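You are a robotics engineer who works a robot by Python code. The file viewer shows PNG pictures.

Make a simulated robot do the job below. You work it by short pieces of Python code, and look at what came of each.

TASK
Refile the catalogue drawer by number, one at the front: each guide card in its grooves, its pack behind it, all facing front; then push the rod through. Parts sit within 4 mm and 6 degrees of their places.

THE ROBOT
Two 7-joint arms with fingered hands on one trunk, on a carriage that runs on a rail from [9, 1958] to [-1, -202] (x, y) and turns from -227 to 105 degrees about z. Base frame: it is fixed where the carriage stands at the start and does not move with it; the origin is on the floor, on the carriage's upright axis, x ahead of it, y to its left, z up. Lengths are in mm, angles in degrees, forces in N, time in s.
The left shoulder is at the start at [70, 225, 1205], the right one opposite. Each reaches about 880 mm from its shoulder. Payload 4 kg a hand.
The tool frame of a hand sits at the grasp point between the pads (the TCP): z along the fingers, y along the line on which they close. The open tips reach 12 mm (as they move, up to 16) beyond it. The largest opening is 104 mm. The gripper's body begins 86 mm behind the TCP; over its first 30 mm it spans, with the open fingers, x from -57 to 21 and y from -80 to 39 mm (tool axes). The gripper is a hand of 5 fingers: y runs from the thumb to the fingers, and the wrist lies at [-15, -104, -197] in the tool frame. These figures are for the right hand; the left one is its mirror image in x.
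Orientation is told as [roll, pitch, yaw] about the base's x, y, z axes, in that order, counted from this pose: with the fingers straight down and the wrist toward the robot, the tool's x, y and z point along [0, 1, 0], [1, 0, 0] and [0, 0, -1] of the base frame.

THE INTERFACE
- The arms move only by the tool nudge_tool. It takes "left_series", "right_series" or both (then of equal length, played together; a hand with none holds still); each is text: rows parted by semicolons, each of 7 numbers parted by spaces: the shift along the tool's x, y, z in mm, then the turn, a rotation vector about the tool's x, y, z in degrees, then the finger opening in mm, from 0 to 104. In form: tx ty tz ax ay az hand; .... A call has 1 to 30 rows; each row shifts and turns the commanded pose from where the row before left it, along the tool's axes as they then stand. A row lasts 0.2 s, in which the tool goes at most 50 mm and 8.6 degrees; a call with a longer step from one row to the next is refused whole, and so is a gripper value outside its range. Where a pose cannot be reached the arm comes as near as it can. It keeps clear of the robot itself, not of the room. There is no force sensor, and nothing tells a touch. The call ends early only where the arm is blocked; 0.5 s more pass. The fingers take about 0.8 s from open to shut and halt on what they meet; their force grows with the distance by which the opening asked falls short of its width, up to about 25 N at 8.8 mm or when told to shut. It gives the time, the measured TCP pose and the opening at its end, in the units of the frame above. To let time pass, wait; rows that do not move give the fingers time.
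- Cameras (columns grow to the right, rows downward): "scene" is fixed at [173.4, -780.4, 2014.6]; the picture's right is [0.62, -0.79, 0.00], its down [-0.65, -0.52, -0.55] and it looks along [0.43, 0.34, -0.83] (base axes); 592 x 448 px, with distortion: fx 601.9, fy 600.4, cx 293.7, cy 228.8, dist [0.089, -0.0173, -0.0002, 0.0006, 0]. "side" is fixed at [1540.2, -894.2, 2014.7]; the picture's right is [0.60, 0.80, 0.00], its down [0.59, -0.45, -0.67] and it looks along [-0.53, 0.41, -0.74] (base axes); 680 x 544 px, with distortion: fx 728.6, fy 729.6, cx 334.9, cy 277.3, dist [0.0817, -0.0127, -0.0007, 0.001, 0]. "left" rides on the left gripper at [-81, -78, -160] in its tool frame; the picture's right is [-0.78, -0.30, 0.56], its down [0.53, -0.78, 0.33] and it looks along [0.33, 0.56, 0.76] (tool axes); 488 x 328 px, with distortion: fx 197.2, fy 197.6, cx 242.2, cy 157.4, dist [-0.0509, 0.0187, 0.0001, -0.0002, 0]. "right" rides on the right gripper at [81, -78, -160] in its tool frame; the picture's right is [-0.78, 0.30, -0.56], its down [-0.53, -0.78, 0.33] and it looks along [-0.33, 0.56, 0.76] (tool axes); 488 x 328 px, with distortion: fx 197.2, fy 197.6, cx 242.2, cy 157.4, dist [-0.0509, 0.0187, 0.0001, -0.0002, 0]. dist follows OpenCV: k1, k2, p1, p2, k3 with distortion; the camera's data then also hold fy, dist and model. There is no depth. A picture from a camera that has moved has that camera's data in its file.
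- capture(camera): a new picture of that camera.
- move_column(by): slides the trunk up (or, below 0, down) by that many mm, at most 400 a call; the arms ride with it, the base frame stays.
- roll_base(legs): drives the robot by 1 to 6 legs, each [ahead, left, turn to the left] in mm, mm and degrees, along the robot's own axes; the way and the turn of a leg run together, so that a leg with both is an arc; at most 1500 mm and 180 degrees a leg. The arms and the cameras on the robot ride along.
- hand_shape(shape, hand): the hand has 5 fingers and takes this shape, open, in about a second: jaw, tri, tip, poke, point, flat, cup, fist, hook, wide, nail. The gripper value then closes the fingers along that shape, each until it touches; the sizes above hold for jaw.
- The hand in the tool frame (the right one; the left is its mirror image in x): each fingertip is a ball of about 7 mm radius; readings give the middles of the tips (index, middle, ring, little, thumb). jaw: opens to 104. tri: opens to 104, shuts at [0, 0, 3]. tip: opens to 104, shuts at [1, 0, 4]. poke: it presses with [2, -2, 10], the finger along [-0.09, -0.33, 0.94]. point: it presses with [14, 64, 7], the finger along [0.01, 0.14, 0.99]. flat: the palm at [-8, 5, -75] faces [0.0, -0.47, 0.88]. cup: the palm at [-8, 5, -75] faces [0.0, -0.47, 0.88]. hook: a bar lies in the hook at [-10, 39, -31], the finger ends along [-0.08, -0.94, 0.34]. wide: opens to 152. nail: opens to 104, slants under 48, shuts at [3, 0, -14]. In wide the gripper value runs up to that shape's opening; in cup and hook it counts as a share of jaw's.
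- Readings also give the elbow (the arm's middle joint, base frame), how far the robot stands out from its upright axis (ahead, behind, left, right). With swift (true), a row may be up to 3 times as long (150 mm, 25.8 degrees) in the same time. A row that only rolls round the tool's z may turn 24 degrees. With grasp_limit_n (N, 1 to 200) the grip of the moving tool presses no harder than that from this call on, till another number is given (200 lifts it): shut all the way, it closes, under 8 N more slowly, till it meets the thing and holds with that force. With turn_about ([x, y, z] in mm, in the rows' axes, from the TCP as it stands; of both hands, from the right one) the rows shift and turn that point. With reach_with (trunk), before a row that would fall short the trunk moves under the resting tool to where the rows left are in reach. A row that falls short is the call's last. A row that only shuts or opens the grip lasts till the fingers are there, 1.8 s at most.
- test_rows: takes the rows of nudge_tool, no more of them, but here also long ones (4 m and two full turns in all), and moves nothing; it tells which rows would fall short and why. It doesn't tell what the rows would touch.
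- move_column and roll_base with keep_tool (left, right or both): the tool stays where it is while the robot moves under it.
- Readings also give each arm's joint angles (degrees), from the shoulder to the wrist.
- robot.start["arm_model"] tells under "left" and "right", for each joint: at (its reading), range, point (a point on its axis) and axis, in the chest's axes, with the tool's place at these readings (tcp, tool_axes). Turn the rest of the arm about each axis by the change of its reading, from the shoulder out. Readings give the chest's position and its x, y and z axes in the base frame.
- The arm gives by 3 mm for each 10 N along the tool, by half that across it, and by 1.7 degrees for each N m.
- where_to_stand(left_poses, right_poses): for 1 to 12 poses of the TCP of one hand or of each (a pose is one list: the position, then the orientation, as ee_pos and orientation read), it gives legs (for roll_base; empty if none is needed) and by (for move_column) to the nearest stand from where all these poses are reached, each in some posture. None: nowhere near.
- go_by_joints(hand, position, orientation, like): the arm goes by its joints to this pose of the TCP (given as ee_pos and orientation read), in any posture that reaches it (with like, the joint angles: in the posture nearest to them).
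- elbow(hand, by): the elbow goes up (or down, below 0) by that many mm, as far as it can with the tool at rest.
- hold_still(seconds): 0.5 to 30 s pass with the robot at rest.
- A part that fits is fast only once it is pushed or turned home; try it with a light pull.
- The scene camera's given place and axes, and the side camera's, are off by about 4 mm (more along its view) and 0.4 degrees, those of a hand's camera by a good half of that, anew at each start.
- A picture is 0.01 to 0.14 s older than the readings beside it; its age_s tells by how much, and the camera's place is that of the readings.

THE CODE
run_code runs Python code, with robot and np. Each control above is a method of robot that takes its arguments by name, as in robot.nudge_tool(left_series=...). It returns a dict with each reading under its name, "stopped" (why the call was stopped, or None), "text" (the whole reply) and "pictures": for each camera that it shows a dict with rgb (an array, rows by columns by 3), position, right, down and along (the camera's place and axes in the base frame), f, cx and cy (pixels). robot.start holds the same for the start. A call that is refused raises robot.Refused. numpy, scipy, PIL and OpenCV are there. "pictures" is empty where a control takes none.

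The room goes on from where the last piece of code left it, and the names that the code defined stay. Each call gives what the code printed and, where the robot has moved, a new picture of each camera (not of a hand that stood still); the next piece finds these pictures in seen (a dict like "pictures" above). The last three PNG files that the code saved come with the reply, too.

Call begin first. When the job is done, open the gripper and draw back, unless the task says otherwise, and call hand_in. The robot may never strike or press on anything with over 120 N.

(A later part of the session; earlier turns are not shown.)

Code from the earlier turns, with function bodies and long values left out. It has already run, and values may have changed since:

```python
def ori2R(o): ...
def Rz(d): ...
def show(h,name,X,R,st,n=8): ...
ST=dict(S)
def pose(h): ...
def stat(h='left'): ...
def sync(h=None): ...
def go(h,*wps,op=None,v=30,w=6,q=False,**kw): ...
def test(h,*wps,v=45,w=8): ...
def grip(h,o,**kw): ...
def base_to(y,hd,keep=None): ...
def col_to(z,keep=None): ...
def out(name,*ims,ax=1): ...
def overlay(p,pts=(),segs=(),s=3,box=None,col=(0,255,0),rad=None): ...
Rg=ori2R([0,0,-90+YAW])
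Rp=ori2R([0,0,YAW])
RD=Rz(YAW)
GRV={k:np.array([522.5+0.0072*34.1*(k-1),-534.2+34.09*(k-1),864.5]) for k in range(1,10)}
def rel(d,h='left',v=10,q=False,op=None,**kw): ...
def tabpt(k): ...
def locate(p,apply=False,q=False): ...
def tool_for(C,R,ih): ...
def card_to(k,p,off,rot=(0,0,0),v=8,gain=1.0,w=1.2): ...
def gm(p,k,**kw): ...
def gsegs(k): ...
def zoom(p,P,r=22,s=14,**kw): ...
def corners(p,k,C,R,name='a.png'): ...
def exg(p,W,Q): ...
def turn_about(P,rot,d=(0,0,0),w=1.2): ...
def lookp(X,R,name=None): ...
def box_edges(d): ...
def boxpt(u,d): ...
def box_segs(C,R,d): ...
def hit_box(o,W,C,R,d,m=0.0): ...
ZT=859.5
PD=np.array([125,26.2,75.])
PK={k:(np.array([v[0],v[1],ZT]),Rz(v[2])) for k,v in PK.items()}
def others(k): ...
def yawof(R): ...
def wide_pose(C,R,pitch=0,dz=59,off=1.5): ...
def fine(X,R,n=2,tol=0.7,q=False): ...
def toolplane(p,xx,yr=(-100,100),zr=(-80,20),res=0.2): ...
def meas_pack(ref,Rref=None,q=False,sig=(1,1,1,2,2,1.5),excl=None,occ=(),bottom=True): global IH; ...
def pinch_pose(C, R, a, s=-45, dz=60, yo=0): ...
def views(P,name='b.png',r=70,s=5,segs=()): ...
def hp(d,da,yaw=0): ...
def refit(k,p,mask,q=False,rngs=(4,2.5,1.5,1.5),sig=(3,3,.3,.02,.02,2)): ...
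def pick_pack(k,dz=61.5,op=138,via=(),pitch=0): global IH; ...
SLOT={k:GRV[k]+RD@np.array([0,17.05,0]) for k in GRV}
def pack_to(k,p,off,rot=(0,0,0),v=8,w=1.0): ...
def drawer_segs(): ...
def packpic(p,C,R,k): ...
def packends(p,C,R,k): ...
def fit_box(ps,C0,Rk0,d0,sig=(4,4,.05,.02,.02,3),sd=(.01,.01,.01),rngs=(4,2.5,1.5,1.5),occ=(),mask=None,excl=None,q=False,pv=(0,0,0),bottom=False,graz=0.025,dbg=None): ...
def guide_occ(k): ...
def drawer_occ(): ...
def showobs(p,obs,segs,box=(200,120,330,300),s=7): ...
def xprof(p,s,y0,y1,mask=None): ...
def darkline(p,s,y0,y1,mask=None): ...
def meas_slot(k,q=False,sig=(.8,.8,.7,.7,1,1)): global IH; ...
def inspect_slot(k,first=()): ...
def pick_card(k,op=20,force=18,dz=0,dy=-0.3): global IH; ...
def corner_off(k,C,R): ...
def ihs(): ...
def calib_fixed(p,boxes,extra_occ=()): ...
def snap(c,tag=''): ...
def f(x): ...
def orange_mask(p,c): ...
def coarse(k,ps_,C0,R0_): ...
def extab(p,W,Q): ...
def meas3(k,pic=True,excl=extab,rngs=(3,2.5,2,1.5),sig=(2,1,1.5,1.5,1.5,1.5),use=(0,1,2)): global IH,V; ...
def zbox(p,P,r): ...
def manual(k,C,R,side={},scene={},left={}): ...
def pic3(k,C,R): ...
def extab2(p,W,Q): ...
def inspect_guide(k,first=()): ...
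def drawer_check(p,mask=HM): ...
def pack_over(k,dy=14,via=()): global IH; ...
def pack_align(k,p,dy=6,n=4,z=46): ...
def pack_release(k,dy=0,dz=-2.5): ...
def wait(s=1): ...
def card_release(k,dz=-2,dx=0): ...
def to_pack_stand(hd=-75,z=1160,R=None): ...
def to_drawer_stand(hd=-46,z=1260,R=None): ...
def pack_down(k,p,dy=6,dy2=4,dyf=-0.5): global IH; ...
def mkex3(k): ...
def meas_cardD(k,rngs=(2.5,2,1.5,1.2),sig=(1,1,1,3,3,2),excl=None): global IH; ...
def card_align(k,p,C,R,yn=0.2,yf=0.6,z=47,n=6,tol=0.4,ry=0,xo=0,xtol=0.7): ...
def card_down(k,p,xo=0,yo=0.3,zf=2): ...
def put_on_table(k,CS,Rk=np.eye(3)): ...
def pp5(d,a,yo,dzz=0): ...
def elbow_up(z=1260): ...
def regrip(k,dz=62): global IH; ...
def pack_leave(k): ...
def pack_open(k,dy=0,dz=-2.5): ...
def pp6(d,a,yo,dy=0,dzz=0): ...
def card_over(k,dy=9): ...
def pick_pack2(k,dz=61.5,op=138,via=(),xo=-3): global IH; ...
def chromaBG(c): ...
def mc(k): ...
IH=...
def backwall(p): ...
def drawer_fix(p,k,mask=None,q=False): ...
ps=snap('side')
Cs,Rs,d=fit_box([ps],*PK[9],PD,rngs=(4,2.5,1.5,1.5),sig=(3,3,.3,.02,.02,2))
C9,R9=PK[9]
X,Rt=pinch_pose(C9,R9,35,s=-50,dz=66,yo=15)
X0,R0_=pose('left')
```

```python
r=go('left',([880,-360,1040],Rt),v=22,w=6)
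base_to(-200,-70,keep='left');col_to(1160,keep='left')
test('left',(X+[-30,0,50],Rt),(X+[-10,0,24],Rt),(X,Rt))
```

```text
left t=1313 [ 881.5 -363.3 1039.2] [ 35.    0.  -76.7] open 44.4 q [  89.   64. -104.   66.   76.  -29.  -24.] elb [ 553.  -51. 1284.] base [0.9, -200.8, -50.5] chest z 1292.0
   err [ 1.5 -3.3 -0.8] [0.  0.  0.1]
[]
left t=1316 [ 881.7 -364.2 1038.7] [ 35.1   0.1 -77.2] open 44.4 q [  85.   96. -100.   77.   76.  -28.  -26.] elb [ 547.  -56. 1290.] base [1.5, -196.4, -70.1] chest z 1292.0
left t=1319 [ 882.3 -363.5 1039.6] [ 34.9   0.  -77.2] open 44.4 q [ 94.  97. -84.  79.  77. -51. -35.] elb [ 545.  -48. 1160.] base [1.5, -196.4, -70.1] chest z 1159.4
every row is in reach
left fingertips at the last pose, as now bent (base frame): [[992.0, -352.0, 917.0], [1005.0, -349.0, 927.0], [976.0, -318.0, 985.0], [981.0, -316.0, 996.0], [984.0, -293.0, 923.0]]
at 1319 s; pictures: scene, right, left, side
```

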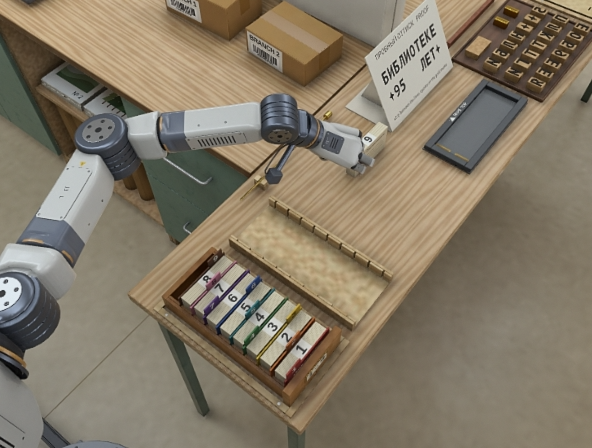

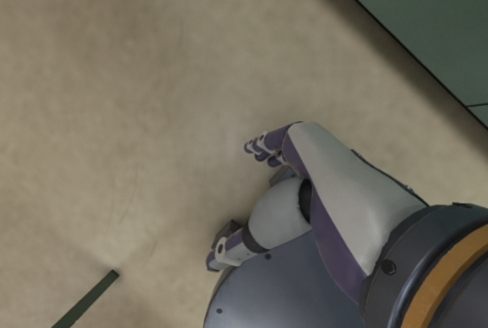

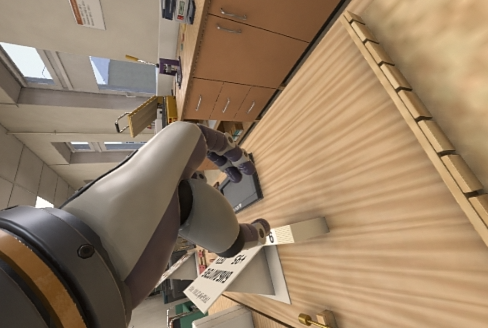

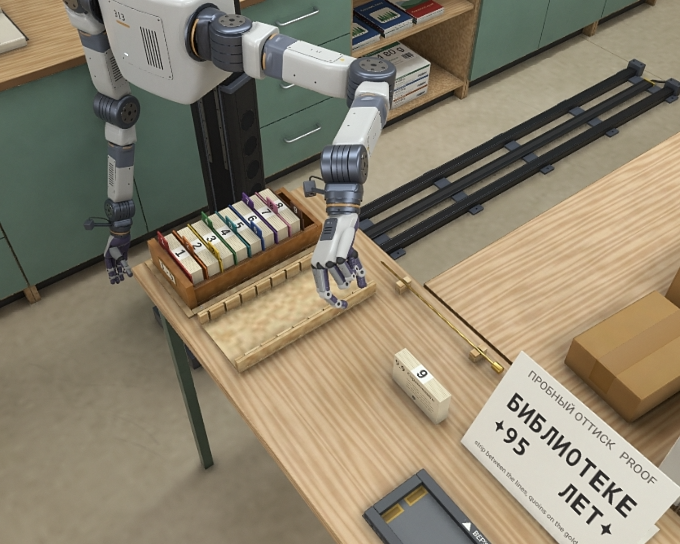

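```python
r=go('left',(X+[-30,0,50],Rt),(X+[-10,0,24],Rt,8),v=18);wait(0.8)
p=snap('left');locate(p,True);print(p['X']-X)
ps=snap('side')
out('a.png',overlay(p,segs=box_segs(C9,R9,PD),s=4,box=(170,100,370,300)),overlay(ps,segs=box_segs(C9,R9,PD),s=4,box=(320,250,520,450)))
```

```text
left t=1322 [ 979.5 -322.3  949.8] [ 34.9   0.1 -76.8] open 44.4 q [ 84.  86. -93.  44. 111. -36. -69.] elb [ 569. -112. 1154.] base [1.5, -196.4, -70.1] chest z 1159.4
   err [ 0.2 -0.2  0.3] [ 0.1  0.1 -0. ]
  loc n=40 near=0 TCP [979.2, -322.59, 949.69] reading [979.4, -322.0, 950.0] drot [-0.07, -0.04, 0.1] sig [0.84, 0.44, 0.68, 0.05, 0.07, 0.03]
[-10.1  -0.5  24.2]
at 1322 s; pictures: scene, left, side, a.png
```

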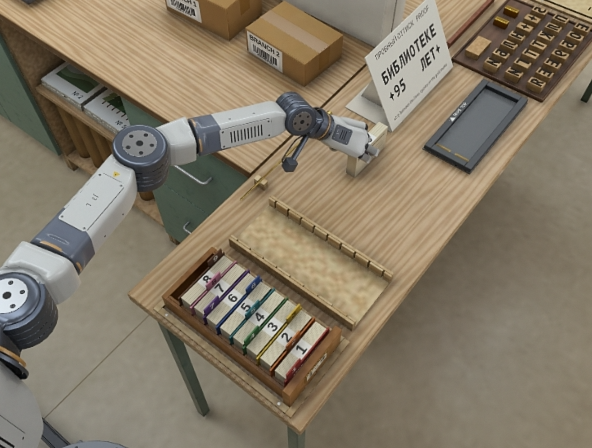

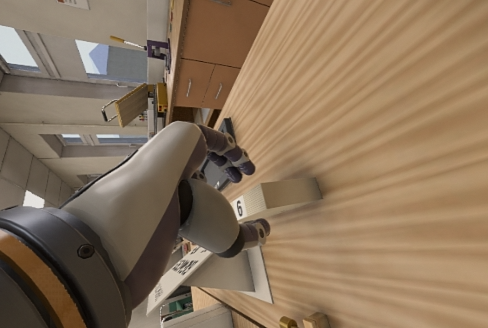

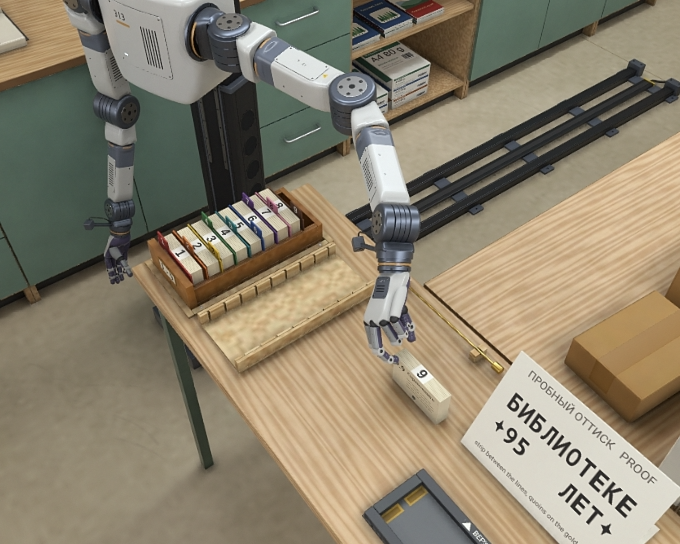

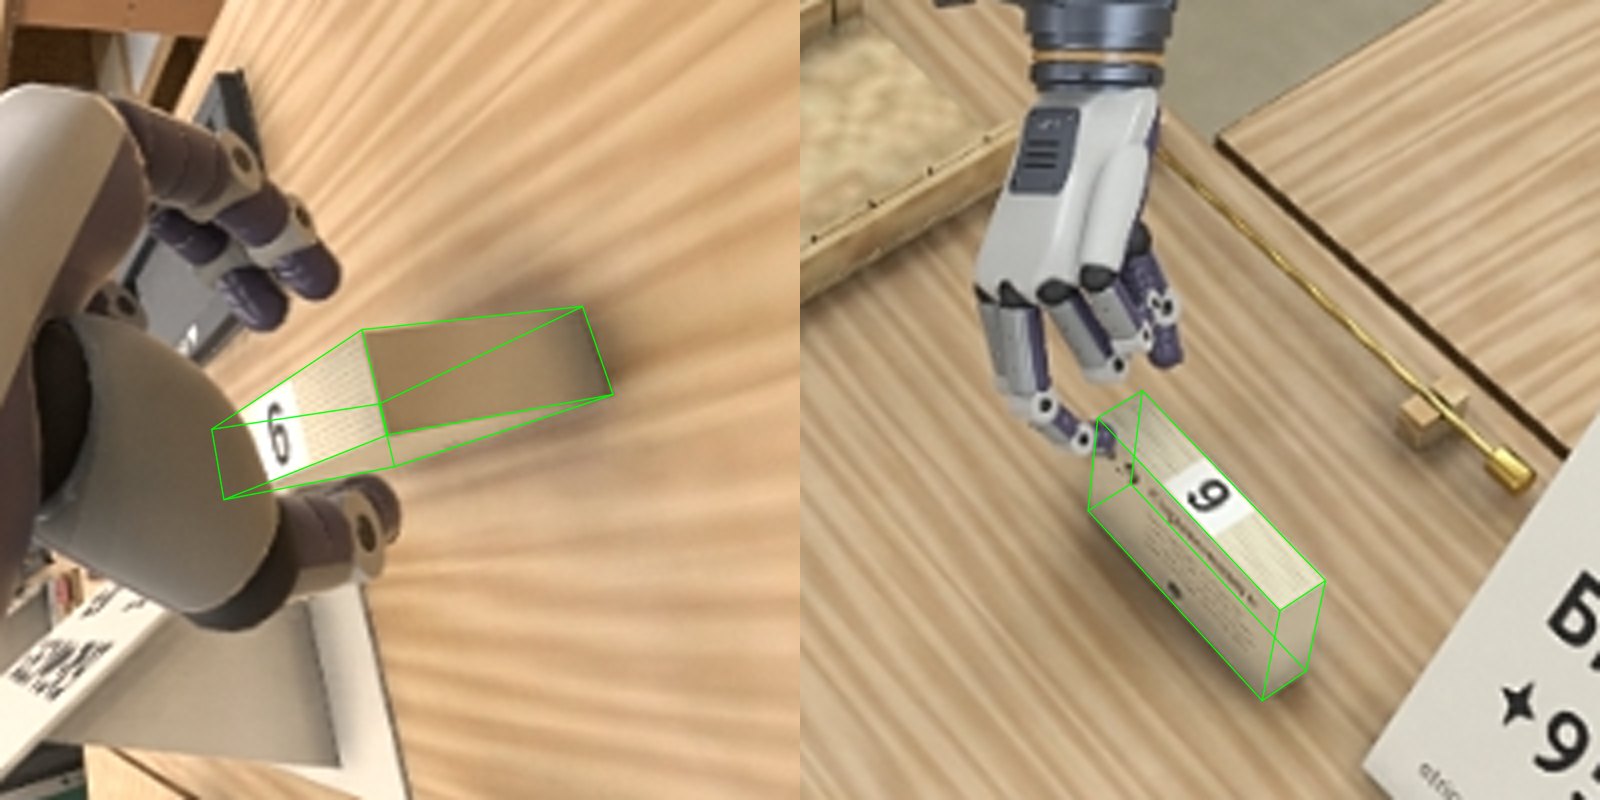

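```python
X,Rt=pinch_pose(C9,R9,35,s=-47,dz=66,yo=15)
r=go('left',(X,Rt),v=6);wait(0.6)
grip('left',28,grasp_limit_n=22);wait(0.3);grip('left',10);wait(0.5);print(ST['left_fingertips'])
X1,R1=pinch_pose(C9+[-30,0,0],R9,34,s=-47,dz=66,yo=14)
r=go('left',(X1,R1),v=5);wait(0.5)
p=snap('left');locate(p,True);ps=snap('side');sg=box_segs(C9+[-30,0,0],R9,PD)
out('a.png',overlay(p,segs=sg,s=4,box=(170,100,370,300)),overlay(ps,segs=sg,s=4,box=(300,250,500,450)))
```

```text
left t=1324 [ 990.3 -322.7  924.4] [ 34.9   0.1 -76.8] open 44.4 q [ 78.  82. -93.  36. 122. -34. -78.] elb [ 574. -137. 1146.] base [1.5, -196.4, -70.1] chest z 1159.4
   err [-2.  -0.5 -1.1] [ 0.1  0.1 -0. ]
opening 26.8
opening 21.3
[[-7.9, 15.6, 3.5], [8.6, 17.4, 3.7], [24.8, -4.3, -65.0], [37.1, -6.7, -70.3], [-0.2, -19.0, 1.6]]
left t=1329 [ 961.1 -322.7  926.5] [ 34.1   0.  -77.5] open 21.5 q [ 80.  89. -93.  51. 113. -32. -67.] elb [ 564.  -96. 1154.] base [1.5, -196.3, -70.1] chest z 1159.4
   err [-1.2 -0.5  1. ] [ 0.  -0.1  0.2]
  loc n=31 near=0 TCP [960.18, -321.54, 926.89] reading [961.1, -322.7, 926.5] drot [0.03, 0.03, -0.02] sig [0.86, 0.76, 0.76, 0.05, 0.07, 0.04]
at 1330 s; pictures: scene, left, side, a.png
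```

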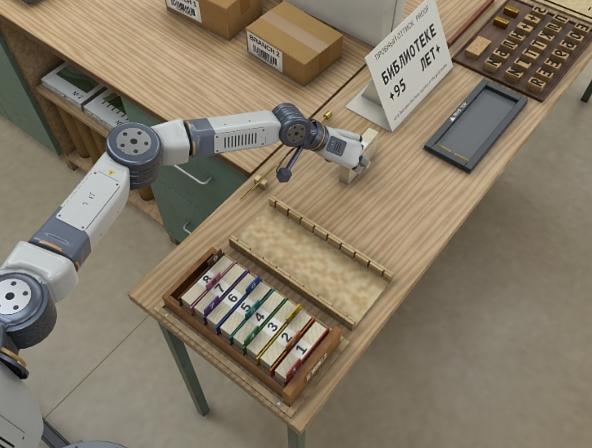

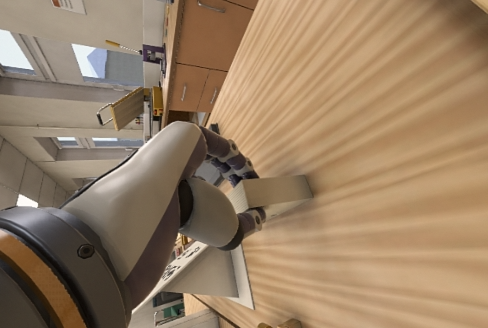

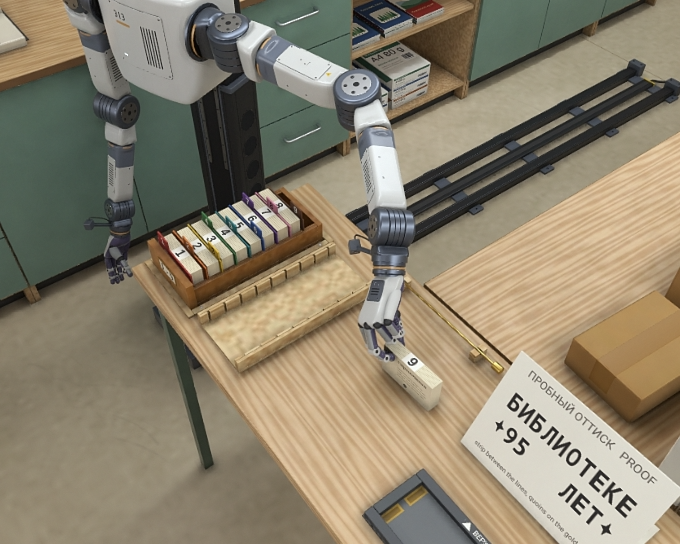

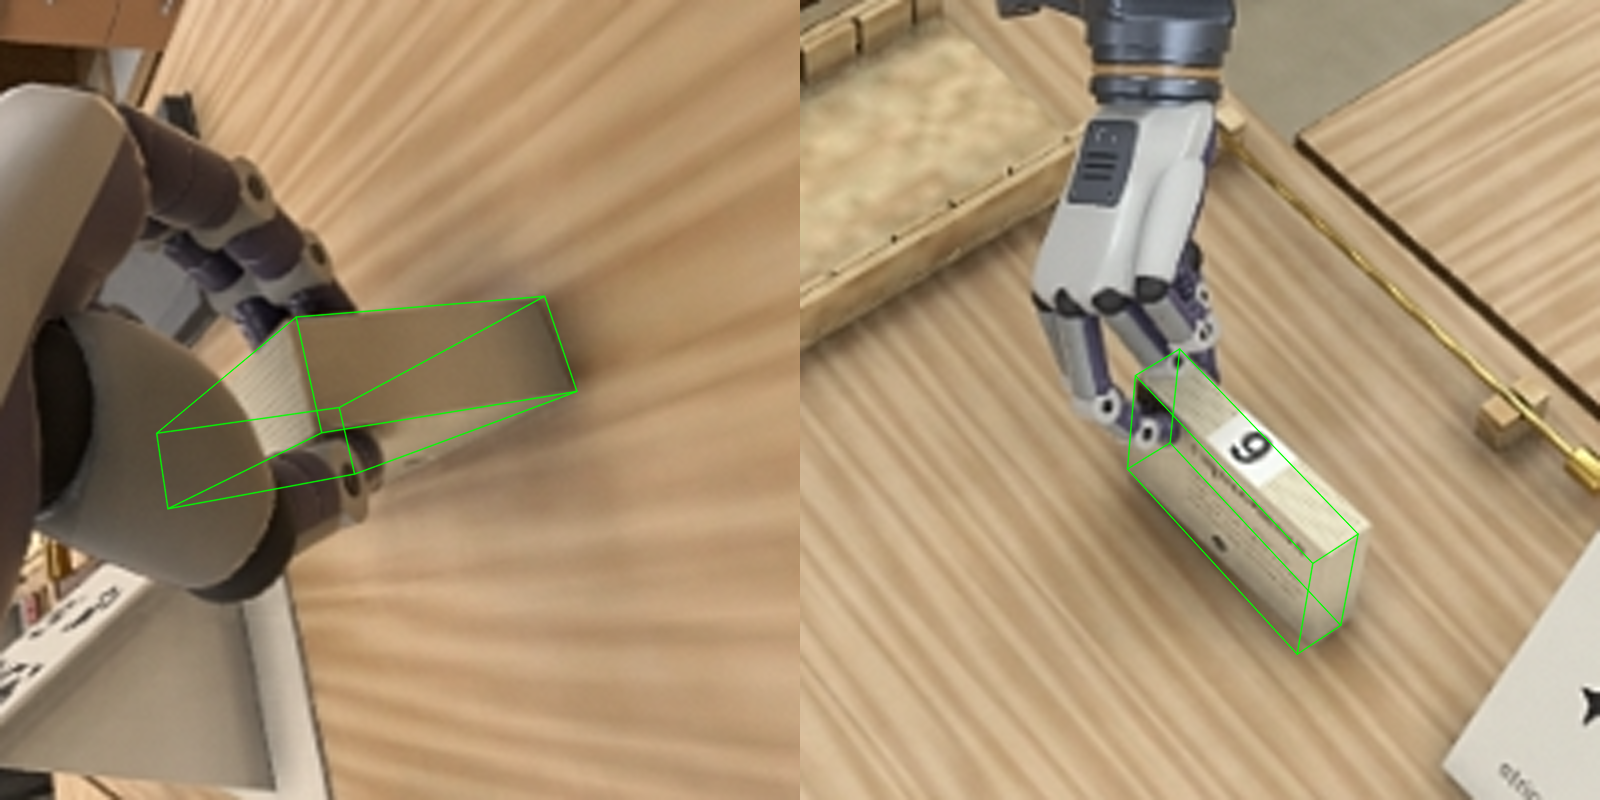

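```python
X1,R1=pinch_pose(C9+[-142,0,0],R9,30,s=-47,dz=66,yo=9)
r=go('left',(X1,R1),v=6);wait(0.5)
grip('left',28);wait(0.5);grip('left',44);wait(0.5)
rel([-10,0,26],v=6,q=True);rel([-10,0,50],v=12);wait(0.5)
ps=snap('side');Cs,Rs,d=fit_box([ps],C9+[-142,0,0],R9,PD,rngs=(6,4,2.5,1.5,1.5),sig=(5,5,.3,.02,.02,4))
out('a.png',overlay(ps,segs=box_segs(Cs,Rs,PD),s=5,box=(280,240,480,420)))
```

```text
left t=1334 [ 849.8 -322.   925.1] [ 30.2  -0.1 -82.7] open 21.5 q [ 81. 105. -94.  83.  96. -32. -47.] elb [ 525.   -6. 1167.] base [1.5, -196.4, -70.1] chest z 1159.2
   err [-0.5  0.2 -0.4] [-0.1 -0.2  0.1]
opening 28.1
opening 44.6
left t=1340 [ 828.8 -322.3 1000.7] [ 30.1  -0.1 -82.8] open 44.6 q [ 82. 108. -82.  89.  91. -44. -41.] elb [ 517.    7. 1178.] base [1.5, -196.4, -70.1] chest z 1159.2
   err [-1.5 -0.1 -0.8] [-0.1 -0.1 -0. ]
  box [ 899.  -323.9  859.5] rot [-0.0, -0.0, -3.13] sd [0.2, 0.18, 0.3, 0.02, 0.02, 0.1] n [133] med [0.11]
at 1341 s; pictures: scene, left, side, a.png
```

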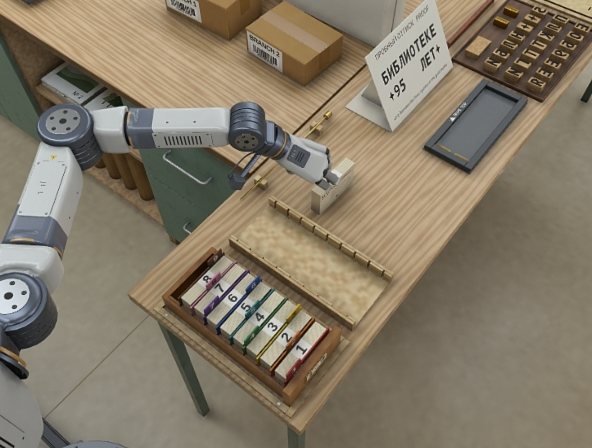

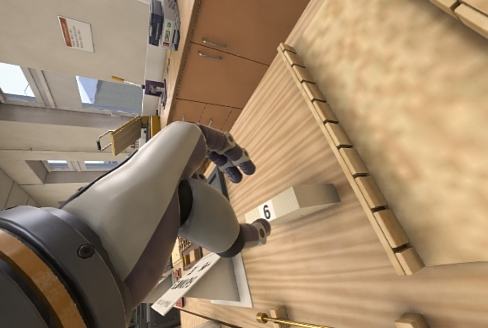

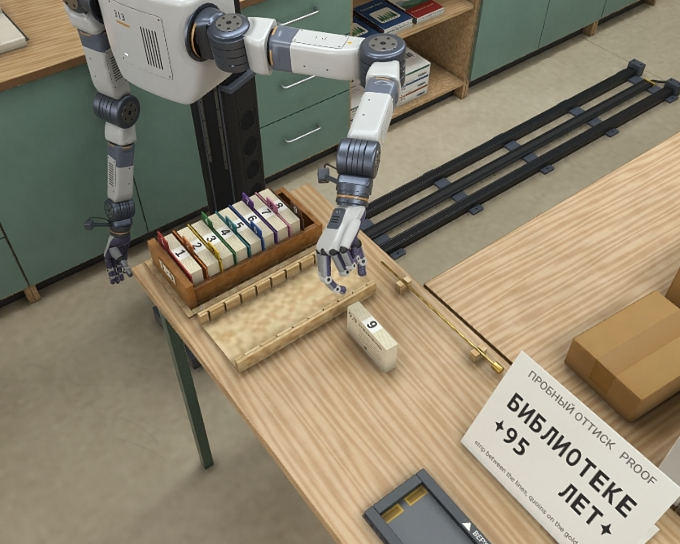

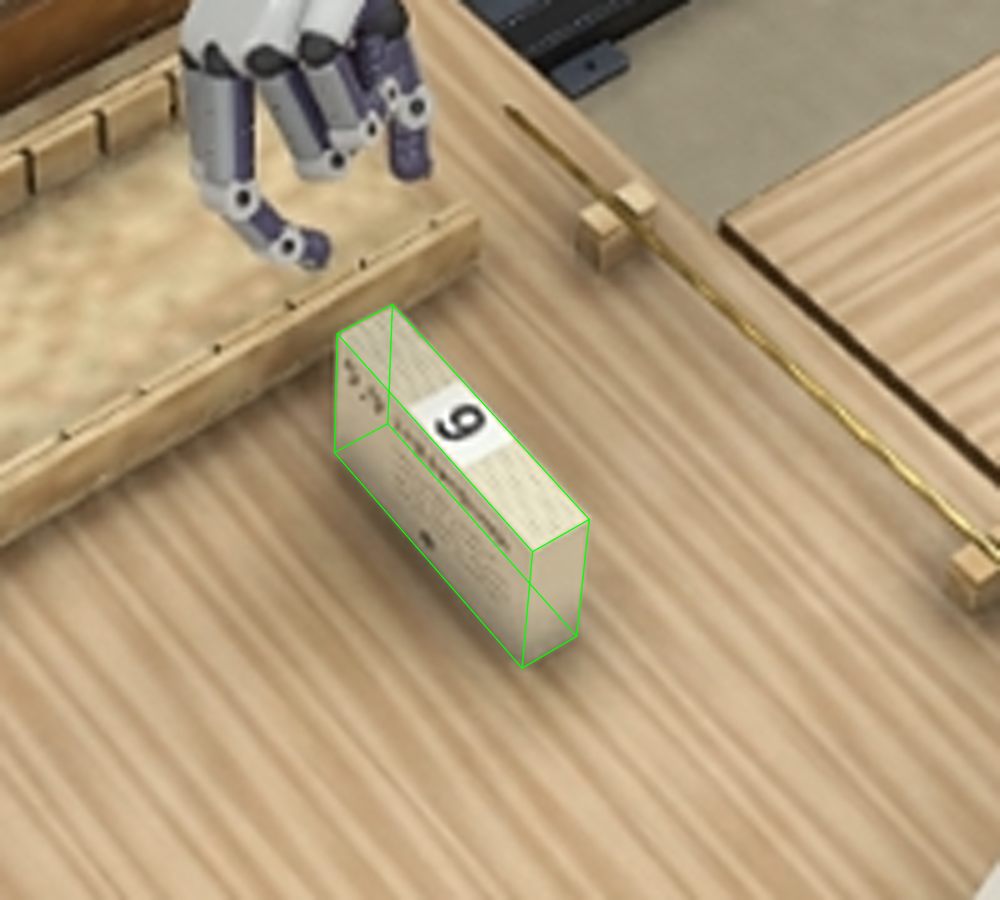

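```python
PK[9]=(np.r_[Cs[:2],ZT],Rz(yawof(Rs)))
_wp0=wide_pose
def wide_pose(C,R,pitch=0,dz=59,off=0.9): return _wp0(C,R,pitch,dz,off)
Xw,Rw=wide_pose(*PK[9],dz=61.5)
rel([0,0,35],v=12,q=True)
test('left',([850,-330,1045],ori2R([0,0,-45])),([880,-325,1045],Rw),(Xw+[0,0,85],Rw),(Xw,Rw))
```

```text
every row is in reach
left fingertips at the last pose, as now bent (base frame): [[926.0, -335.0, 917.0], [928.0, -317.0, 916.0], [892.0, -299.0, 976.0], [892.0, -287.0, 982.0], [868.0, -323.0, 917.0]]
at 1342 s; pictures: scene, left, side
```

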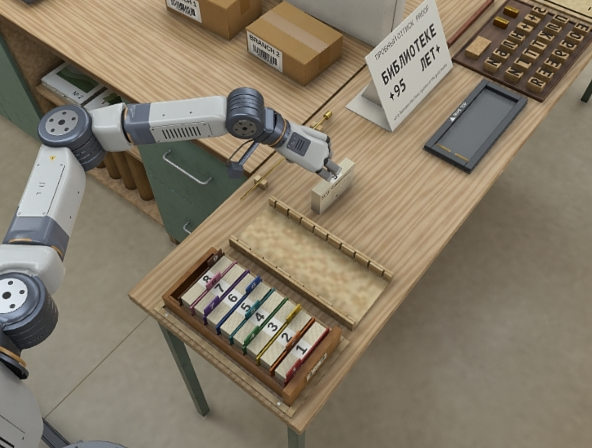

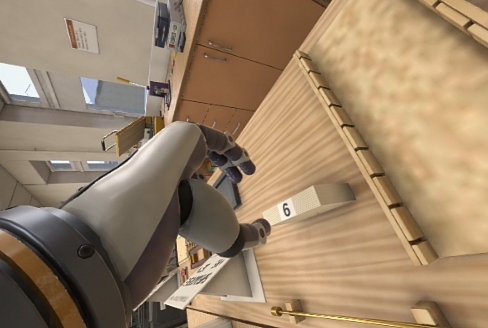

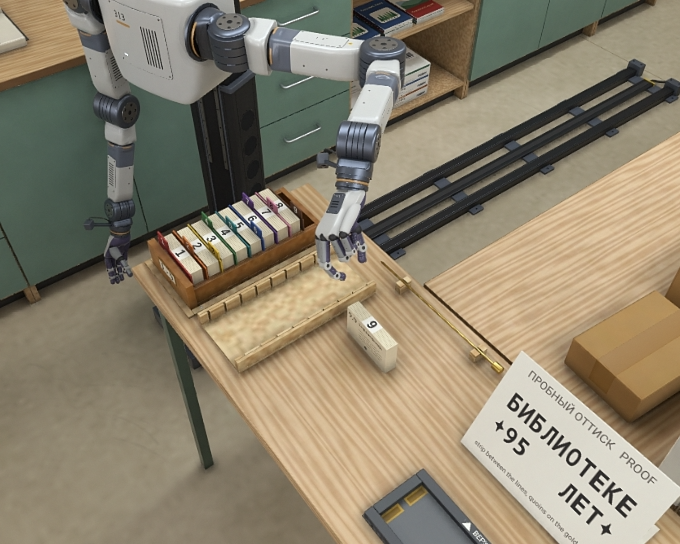

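```python
r=go('left',([850,-330,1045],ori2R([0,0,-45])),([880,-325,1045],Rw),v=22,w=7)
p,C,R=pick_pack(9)
```

```text
left t=1345 [ 878.7 -325.  1045.3] [ 0.2 -0.1 -3. ] open 44.3 q [ 80.  91. -65.  72.  59. -78.  46.] elb [ 558.  -84. 1165.] base [1.4, -196.4, -70.1] chest z 1159.1
   err [-1.3  0.   0.3] [ 0.2 -0.1  0.1]
wide 149.9 [[-5.6, 81.2, -14.0], [11.1, 79.6, -11.1], [28.6, 78.0, -12.6], [45.9, 67.6, -28.3], [-0.1, -82.5, -13.3]]
opening 139.6
  approach err [ 0.1 -0.8 -0.9] [-0.2  0.1 -0.3]
  approach err [-0.2 -1.3 -0.5] [-0.1  0.   0.6]
  approach err [0.1 0.3 0.4] [ 0.3 -0.3  0.1]
opening 120.5
  loc n=79 near=0 TCP [898.81, -324.47, 937.35] reading [899.5, -322.9, 938.6] drot [-0.04, 0.09, -0.04] sig [0.4, 0.33, 0.44, 0.03, 0.04, 0.04]
  box [ 898.4 -324.6  873.4] rot [-0.15, 0.58, -2.92] sd [0.09, 0.09, 0.2, 0.07, 0.12, 0.07] n [123] med [0.11]
  pack off [-1.39, -1.44, 13.94] rot [-0.16, 0.57, 0.35] IH [-0.4 -0.7 63.9] open 119.9
[[-5.8, 67.7, -2.8], [11.2, 67.1, -0.6], [26.5, 62.0, -1.2], [42.8, 59.7, -21.0], [-0.6, -68.5, -3.0]]
left t=1359 [ 899.5 -322.9  938.6] [ 0.2 -0.4 -3.2] open 119.9 q [ 68.  90. -73.  67.  63. -60.  52.] elb [ 560.  -85. 1161.] base [1.5, -196.4, -70.1] chest z 1158.8
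at 1359 s; pictures: scene, left, side, a.png
```

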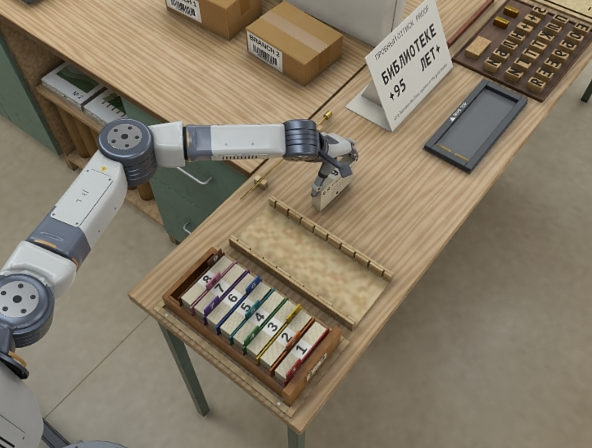

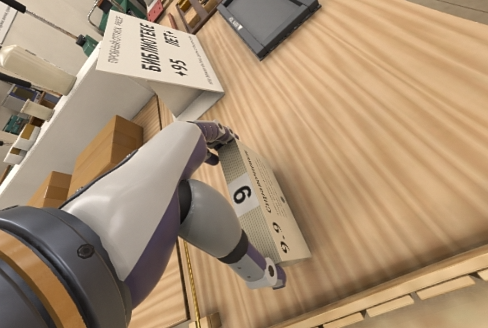

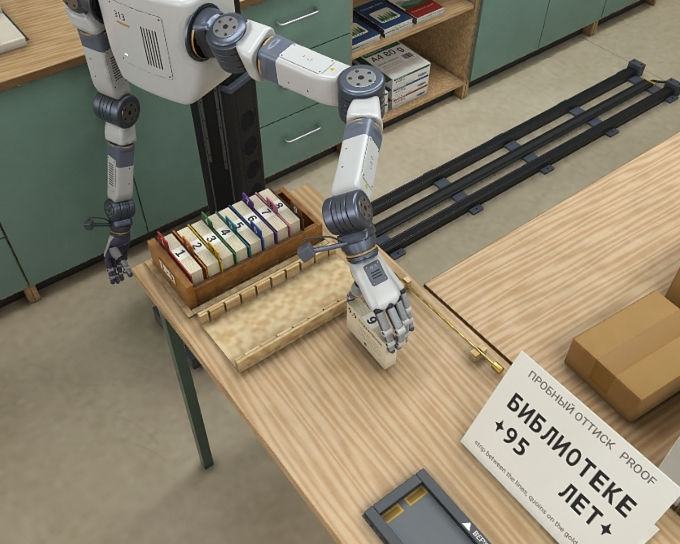

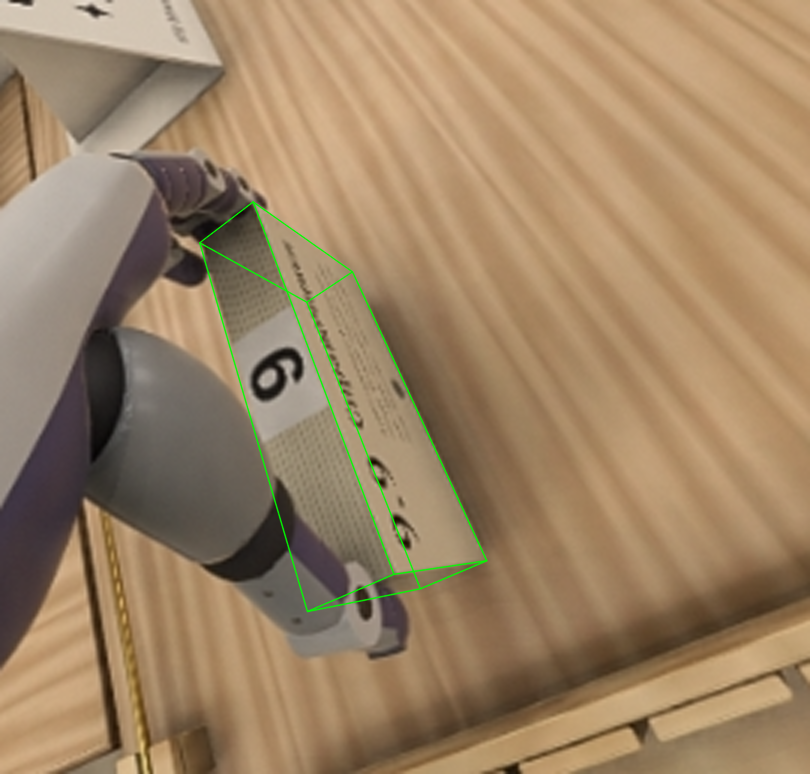

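```python
to_drawer_stand(-42,1290)
r=go('left',([700,-300,1055],Rp),v=20)
base_to(-200,-29,keep='left');elbow_up(1290)
p,C,R=meas_pack(SLOT[9],q=True)
Xt,Rt=tool_for(SLOT[9]+RD@[0,0,2],RD,IH)
test('left',(np.r_[Xt[:2],1050],Rt),(Xt,Rt))
```

```text
left t=1365 [ 791.3 -400.6 1054.5] [ 0.2  0.4 -0.7] open 121.1 q [ 60.  90. -66.  90.  54. -73.  77.] elb [ 557.  -92. 1287.] base [1.5, -196.4, -70.1] chest z 1289.8
[]
left t=1369 [ 788.6 -409.1 1055.4] [ 0.   0.4 -1.1] open 119.4 q [ 76.  40. -71.  66.  43. -79.  67.] elb [ 535. -108. 1230.] base [-3.3, -196.2, -42.4] chest z 1290.0
left t=1371 [ 698.  -299.5 1054.8] [-0.2  0.2 -0.4] open 119.3 q [ 68.  63. -69. 103.  45. -87.  79.] elb [ 522.   28. 1235.] base [-3.3, -196.1, -42.4] chest z 1290.0
   err [-2.   0.5 -0.2] [-0.2  0.2 -0. ]
[]
left t=1374 [ 699.5 -297.7 1055.6] [-0.1 -0.2 -0.2] open 119.1 q [ 73.  41. -71.  91.  41. -87.  74.] elb [ 498.   24. 1217.] base [0.8, -198.8, -29.2] chest z 1290.3
left t=1375 [ 699.5 -298.2 1055.9] [ 0.  -0.2 -0.2] open 119.0 q [ 89.  42. -95.  90.  52. -78.  83.] elb [ 503.   20. 1287.] base [0.8, -198.9, -29.2] chest z 1290.4
  pack off [174.34, -53.8, 127.86] rot [-0.23, 0.81, 1.04] IH [-0.7 -1.6 64. ] open 119.0
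every row is in reach
left fingertips at the last pose, as now bent (base frame): [[592.0, -251.0, 934.0], [591.0, -234.0, 932.0], [587.0, -218.0, 933.0], [585.0, -202.0, 953.0], [456.0, -243.0, 932.0]]
at 1375 s; pictures: scene, right, left, side
```

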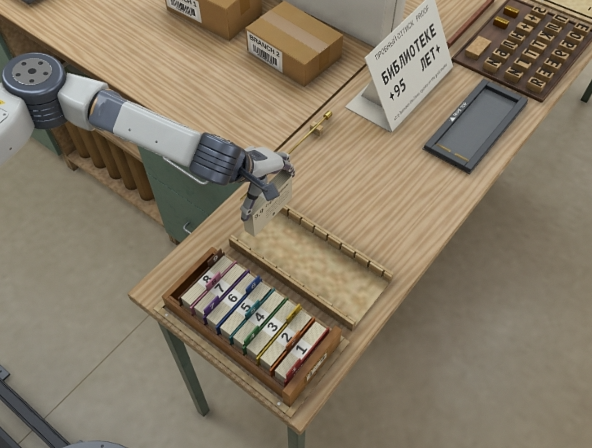

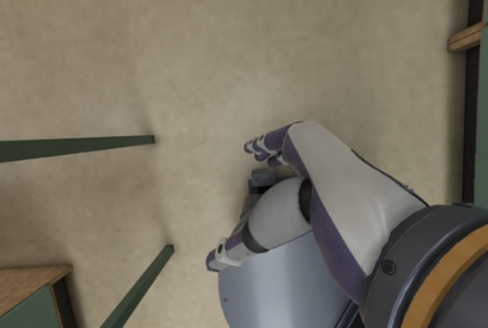

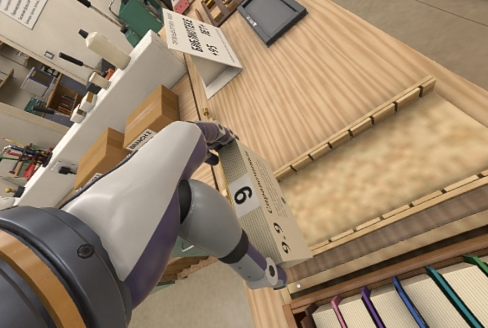

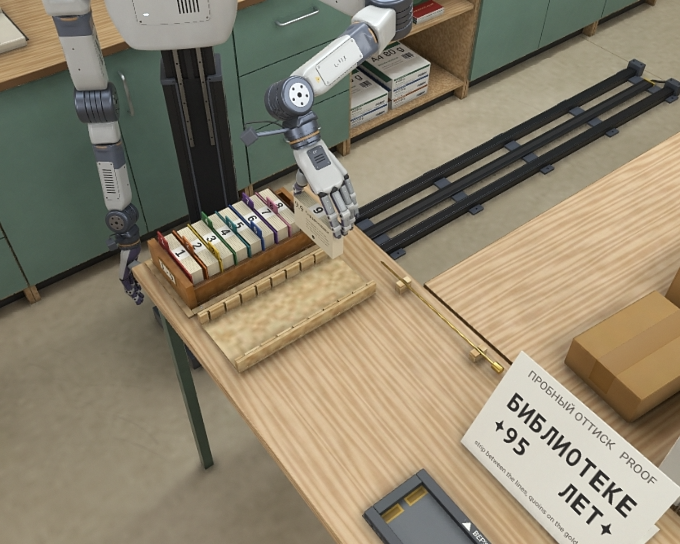

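```python
IH=(IH[0]+[0,1.5,0],IH[1])
p,C,R=pack_over(9,dy=8)
out('a.png',showobs(p,p['obs'],box_segs(C,R,PD),box=(170,100,370,328),s=5))
```

```text
TCP [ 525.  -236.4  982.2] dl [69.2, 69.3] pack off [-0.1  7.6 52.9] rot [-0.1  0.2 -0.5] IH [-0.8 -1.6 64.8] open 119.0 n 108
left t=1380 [ 524.  -236.9  982.4] [ 0.  -0.9 -1.2] open 119.0 q [  82.   53. -104.  128.   37.  -89.  110.] elb [ 488.   85. 1254.] base [0.8, -198.9, -29.2] chest z 1290.3
at 1380 s; pictures: scene, left, side, a.png
```

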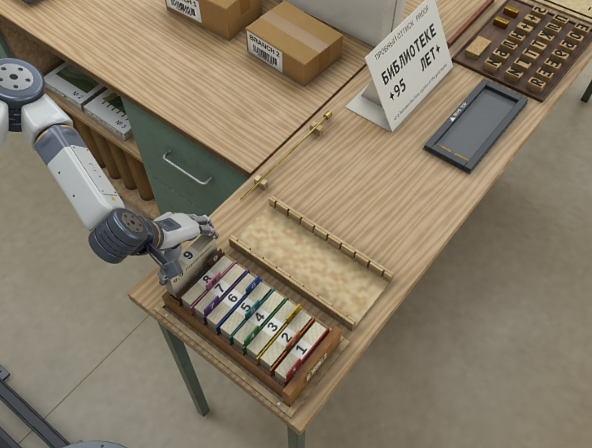

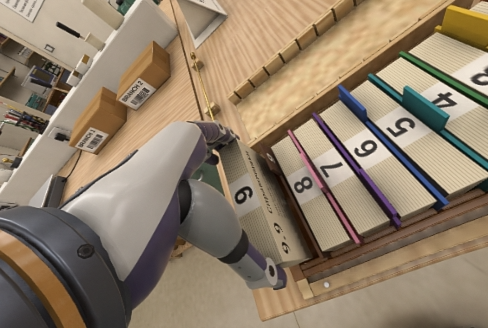

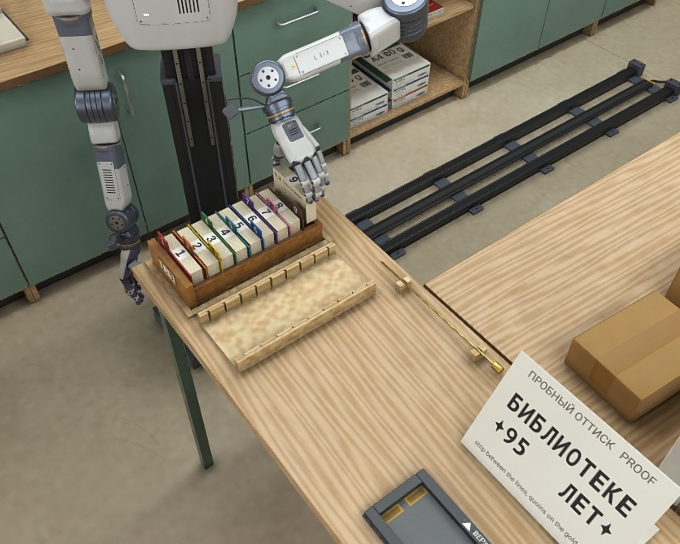

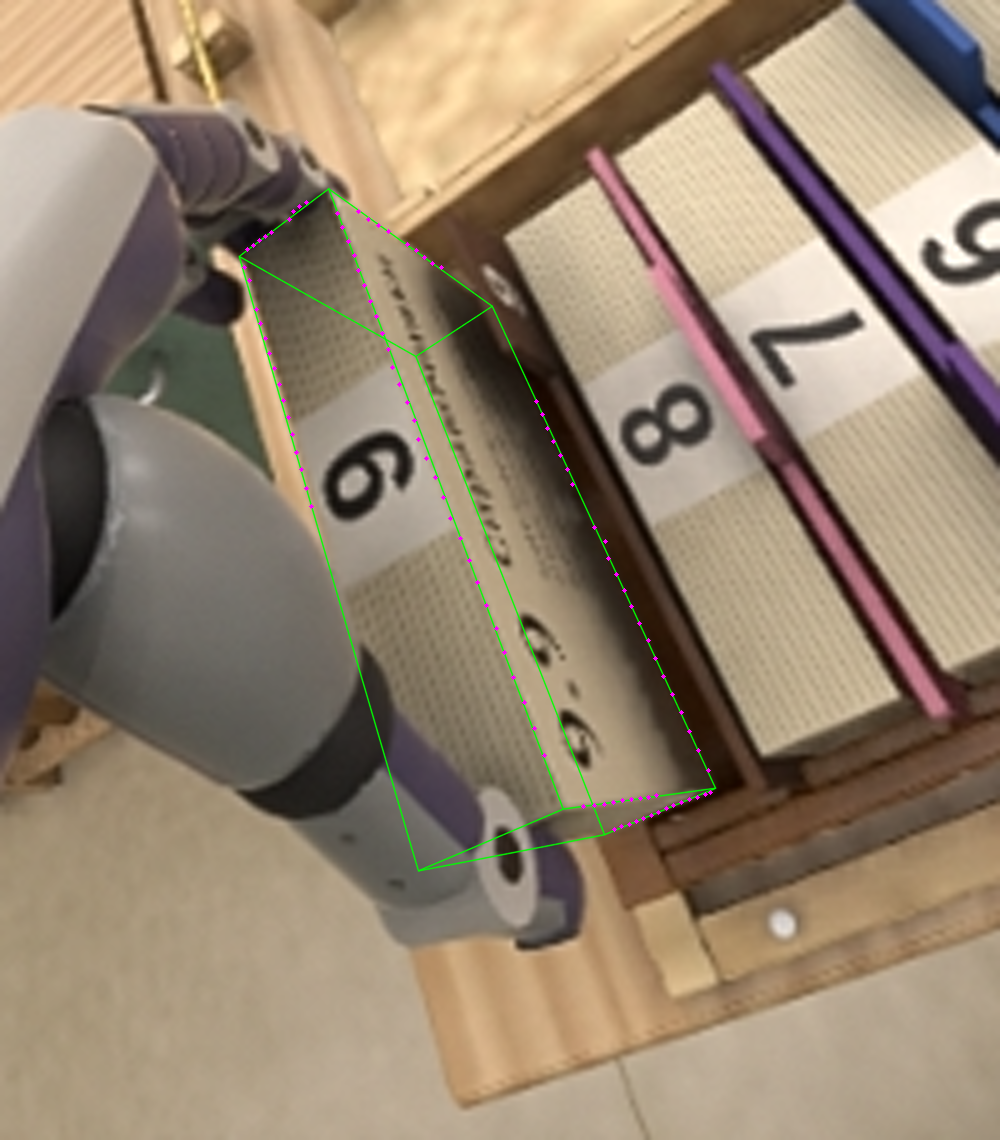

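```python
p,C,R=pack_align(9,p,dy=-1.2,z=47.5)
bw=[(GRV[9]+RD@[-75,32.2,43.5],GRV[9]+RD@[75,32.2,43.5])]
print(type(gsegs(9)),gsegs(9)[0])
out('a.png',overlay(p,segs=[],s=12,box=(270,235,335,300)),overlay(p,segs=box_segs(C,R,PD)+bw+gsegs(9),s=12,box=(270,235,335,300)))
```

```text
TCP [ 525.1 -243.7  976.8] dl [69.4, 69.7] pack off [ 0.4 -1.4 47.4] rot [-1.2 -0.2 -0.3] IH [-2.4 -1.6 64.9] open 119.0 n 77
<class 'list'> (array([ 460.8, -263.5,  908. ]), array([ 455. , -263.5,  908. ]))
at 1382 s; pictures: scene, left, side, a.png
```

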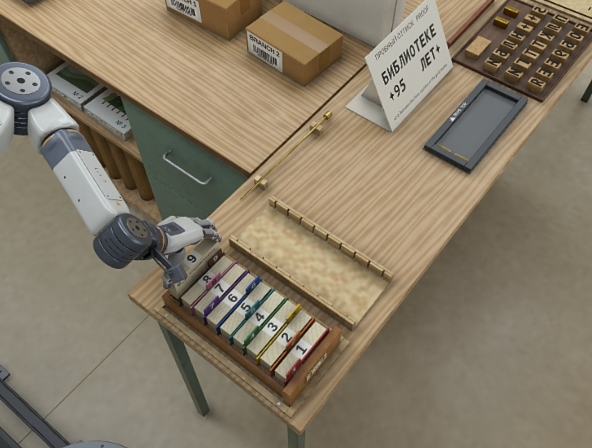

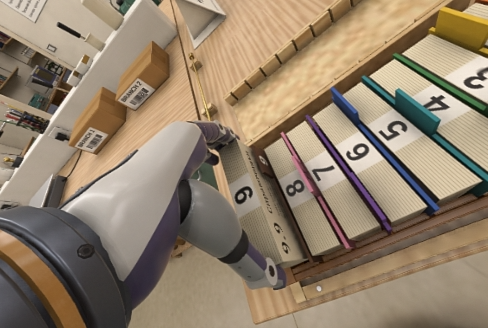

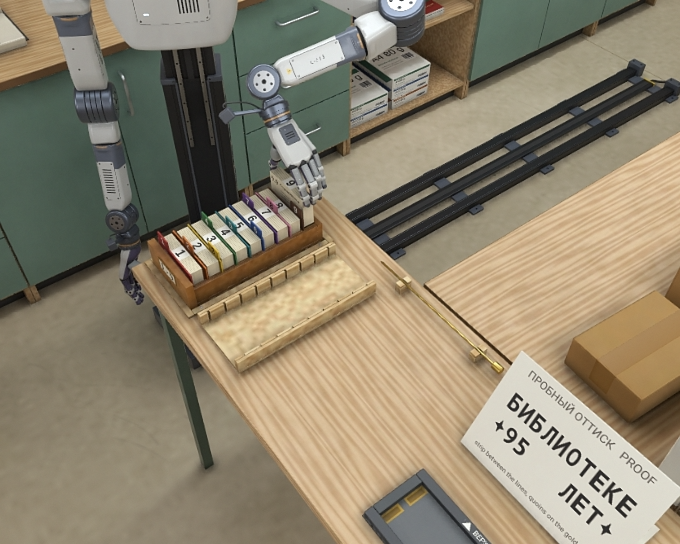

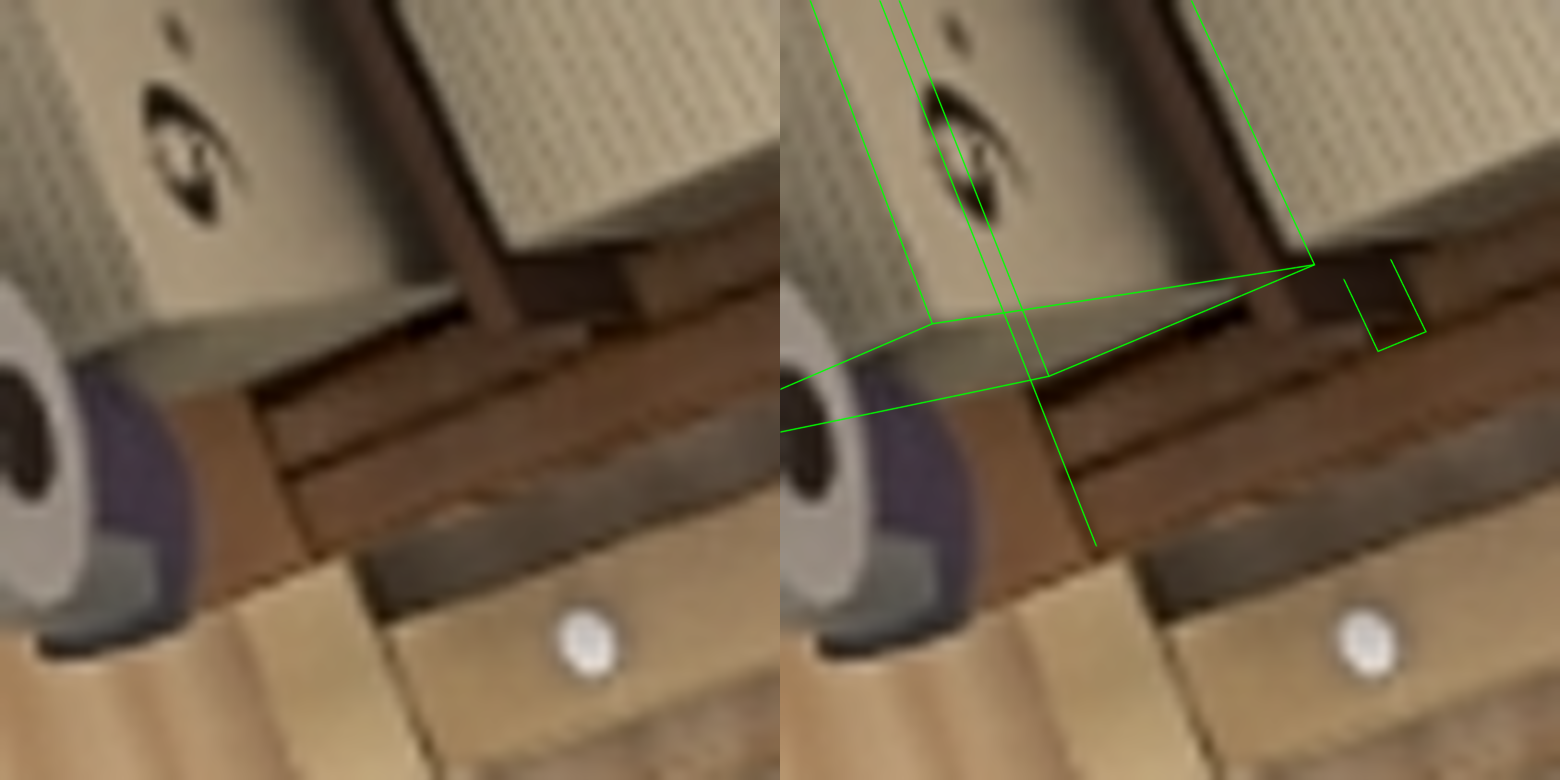

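```python
IH0=IH
rel([-0.3,0,-10],v=3,q=True);wait(0.8);p,C,R=meas_slot(9);e=RD.T@(C-SLOT[9])
if abs(IH[0][2]-IH0[0][2])<1.5 and e[2]<40.5:
    rel([0,0,-16],v=4,q=True);wait(0.8);p,C,R=meas_slot(9)
out('a.png',showobs(p,p['obs'],box_segs(C,R,PD),box=(190,110,340,310),s=5));stat()
```

```text
TCP [ 525.3 -244.8  967.6] dl [69.7, 69.9] pack off [ 0.4 -2.9 38.6] rot [-1.5 -0.1 -0.3] IH [-3.  -1.7 64.5] open 119.0 n 68
  TCP [ 524.9 -243.   952.6] dl [69.1, 69.2] pack off [ 0.1 -1.3 23.7] rot [-1.2 -0.2 -0.5] IH [-3.1 -1.6 64.4] open 118.9 n 63
left t=1386 [ 525.1 -243.5  952.6] [ 0.1 -1.4 -0.8] open 118.9 q [  78.   50. -105.  124.   33.  -88.  112.] elb [ 490.   75. 1234.] base [0.8, -198.9, -29.2] chest z 1290.3
at 1386 s; pictures: scene, left, side, a.png
```

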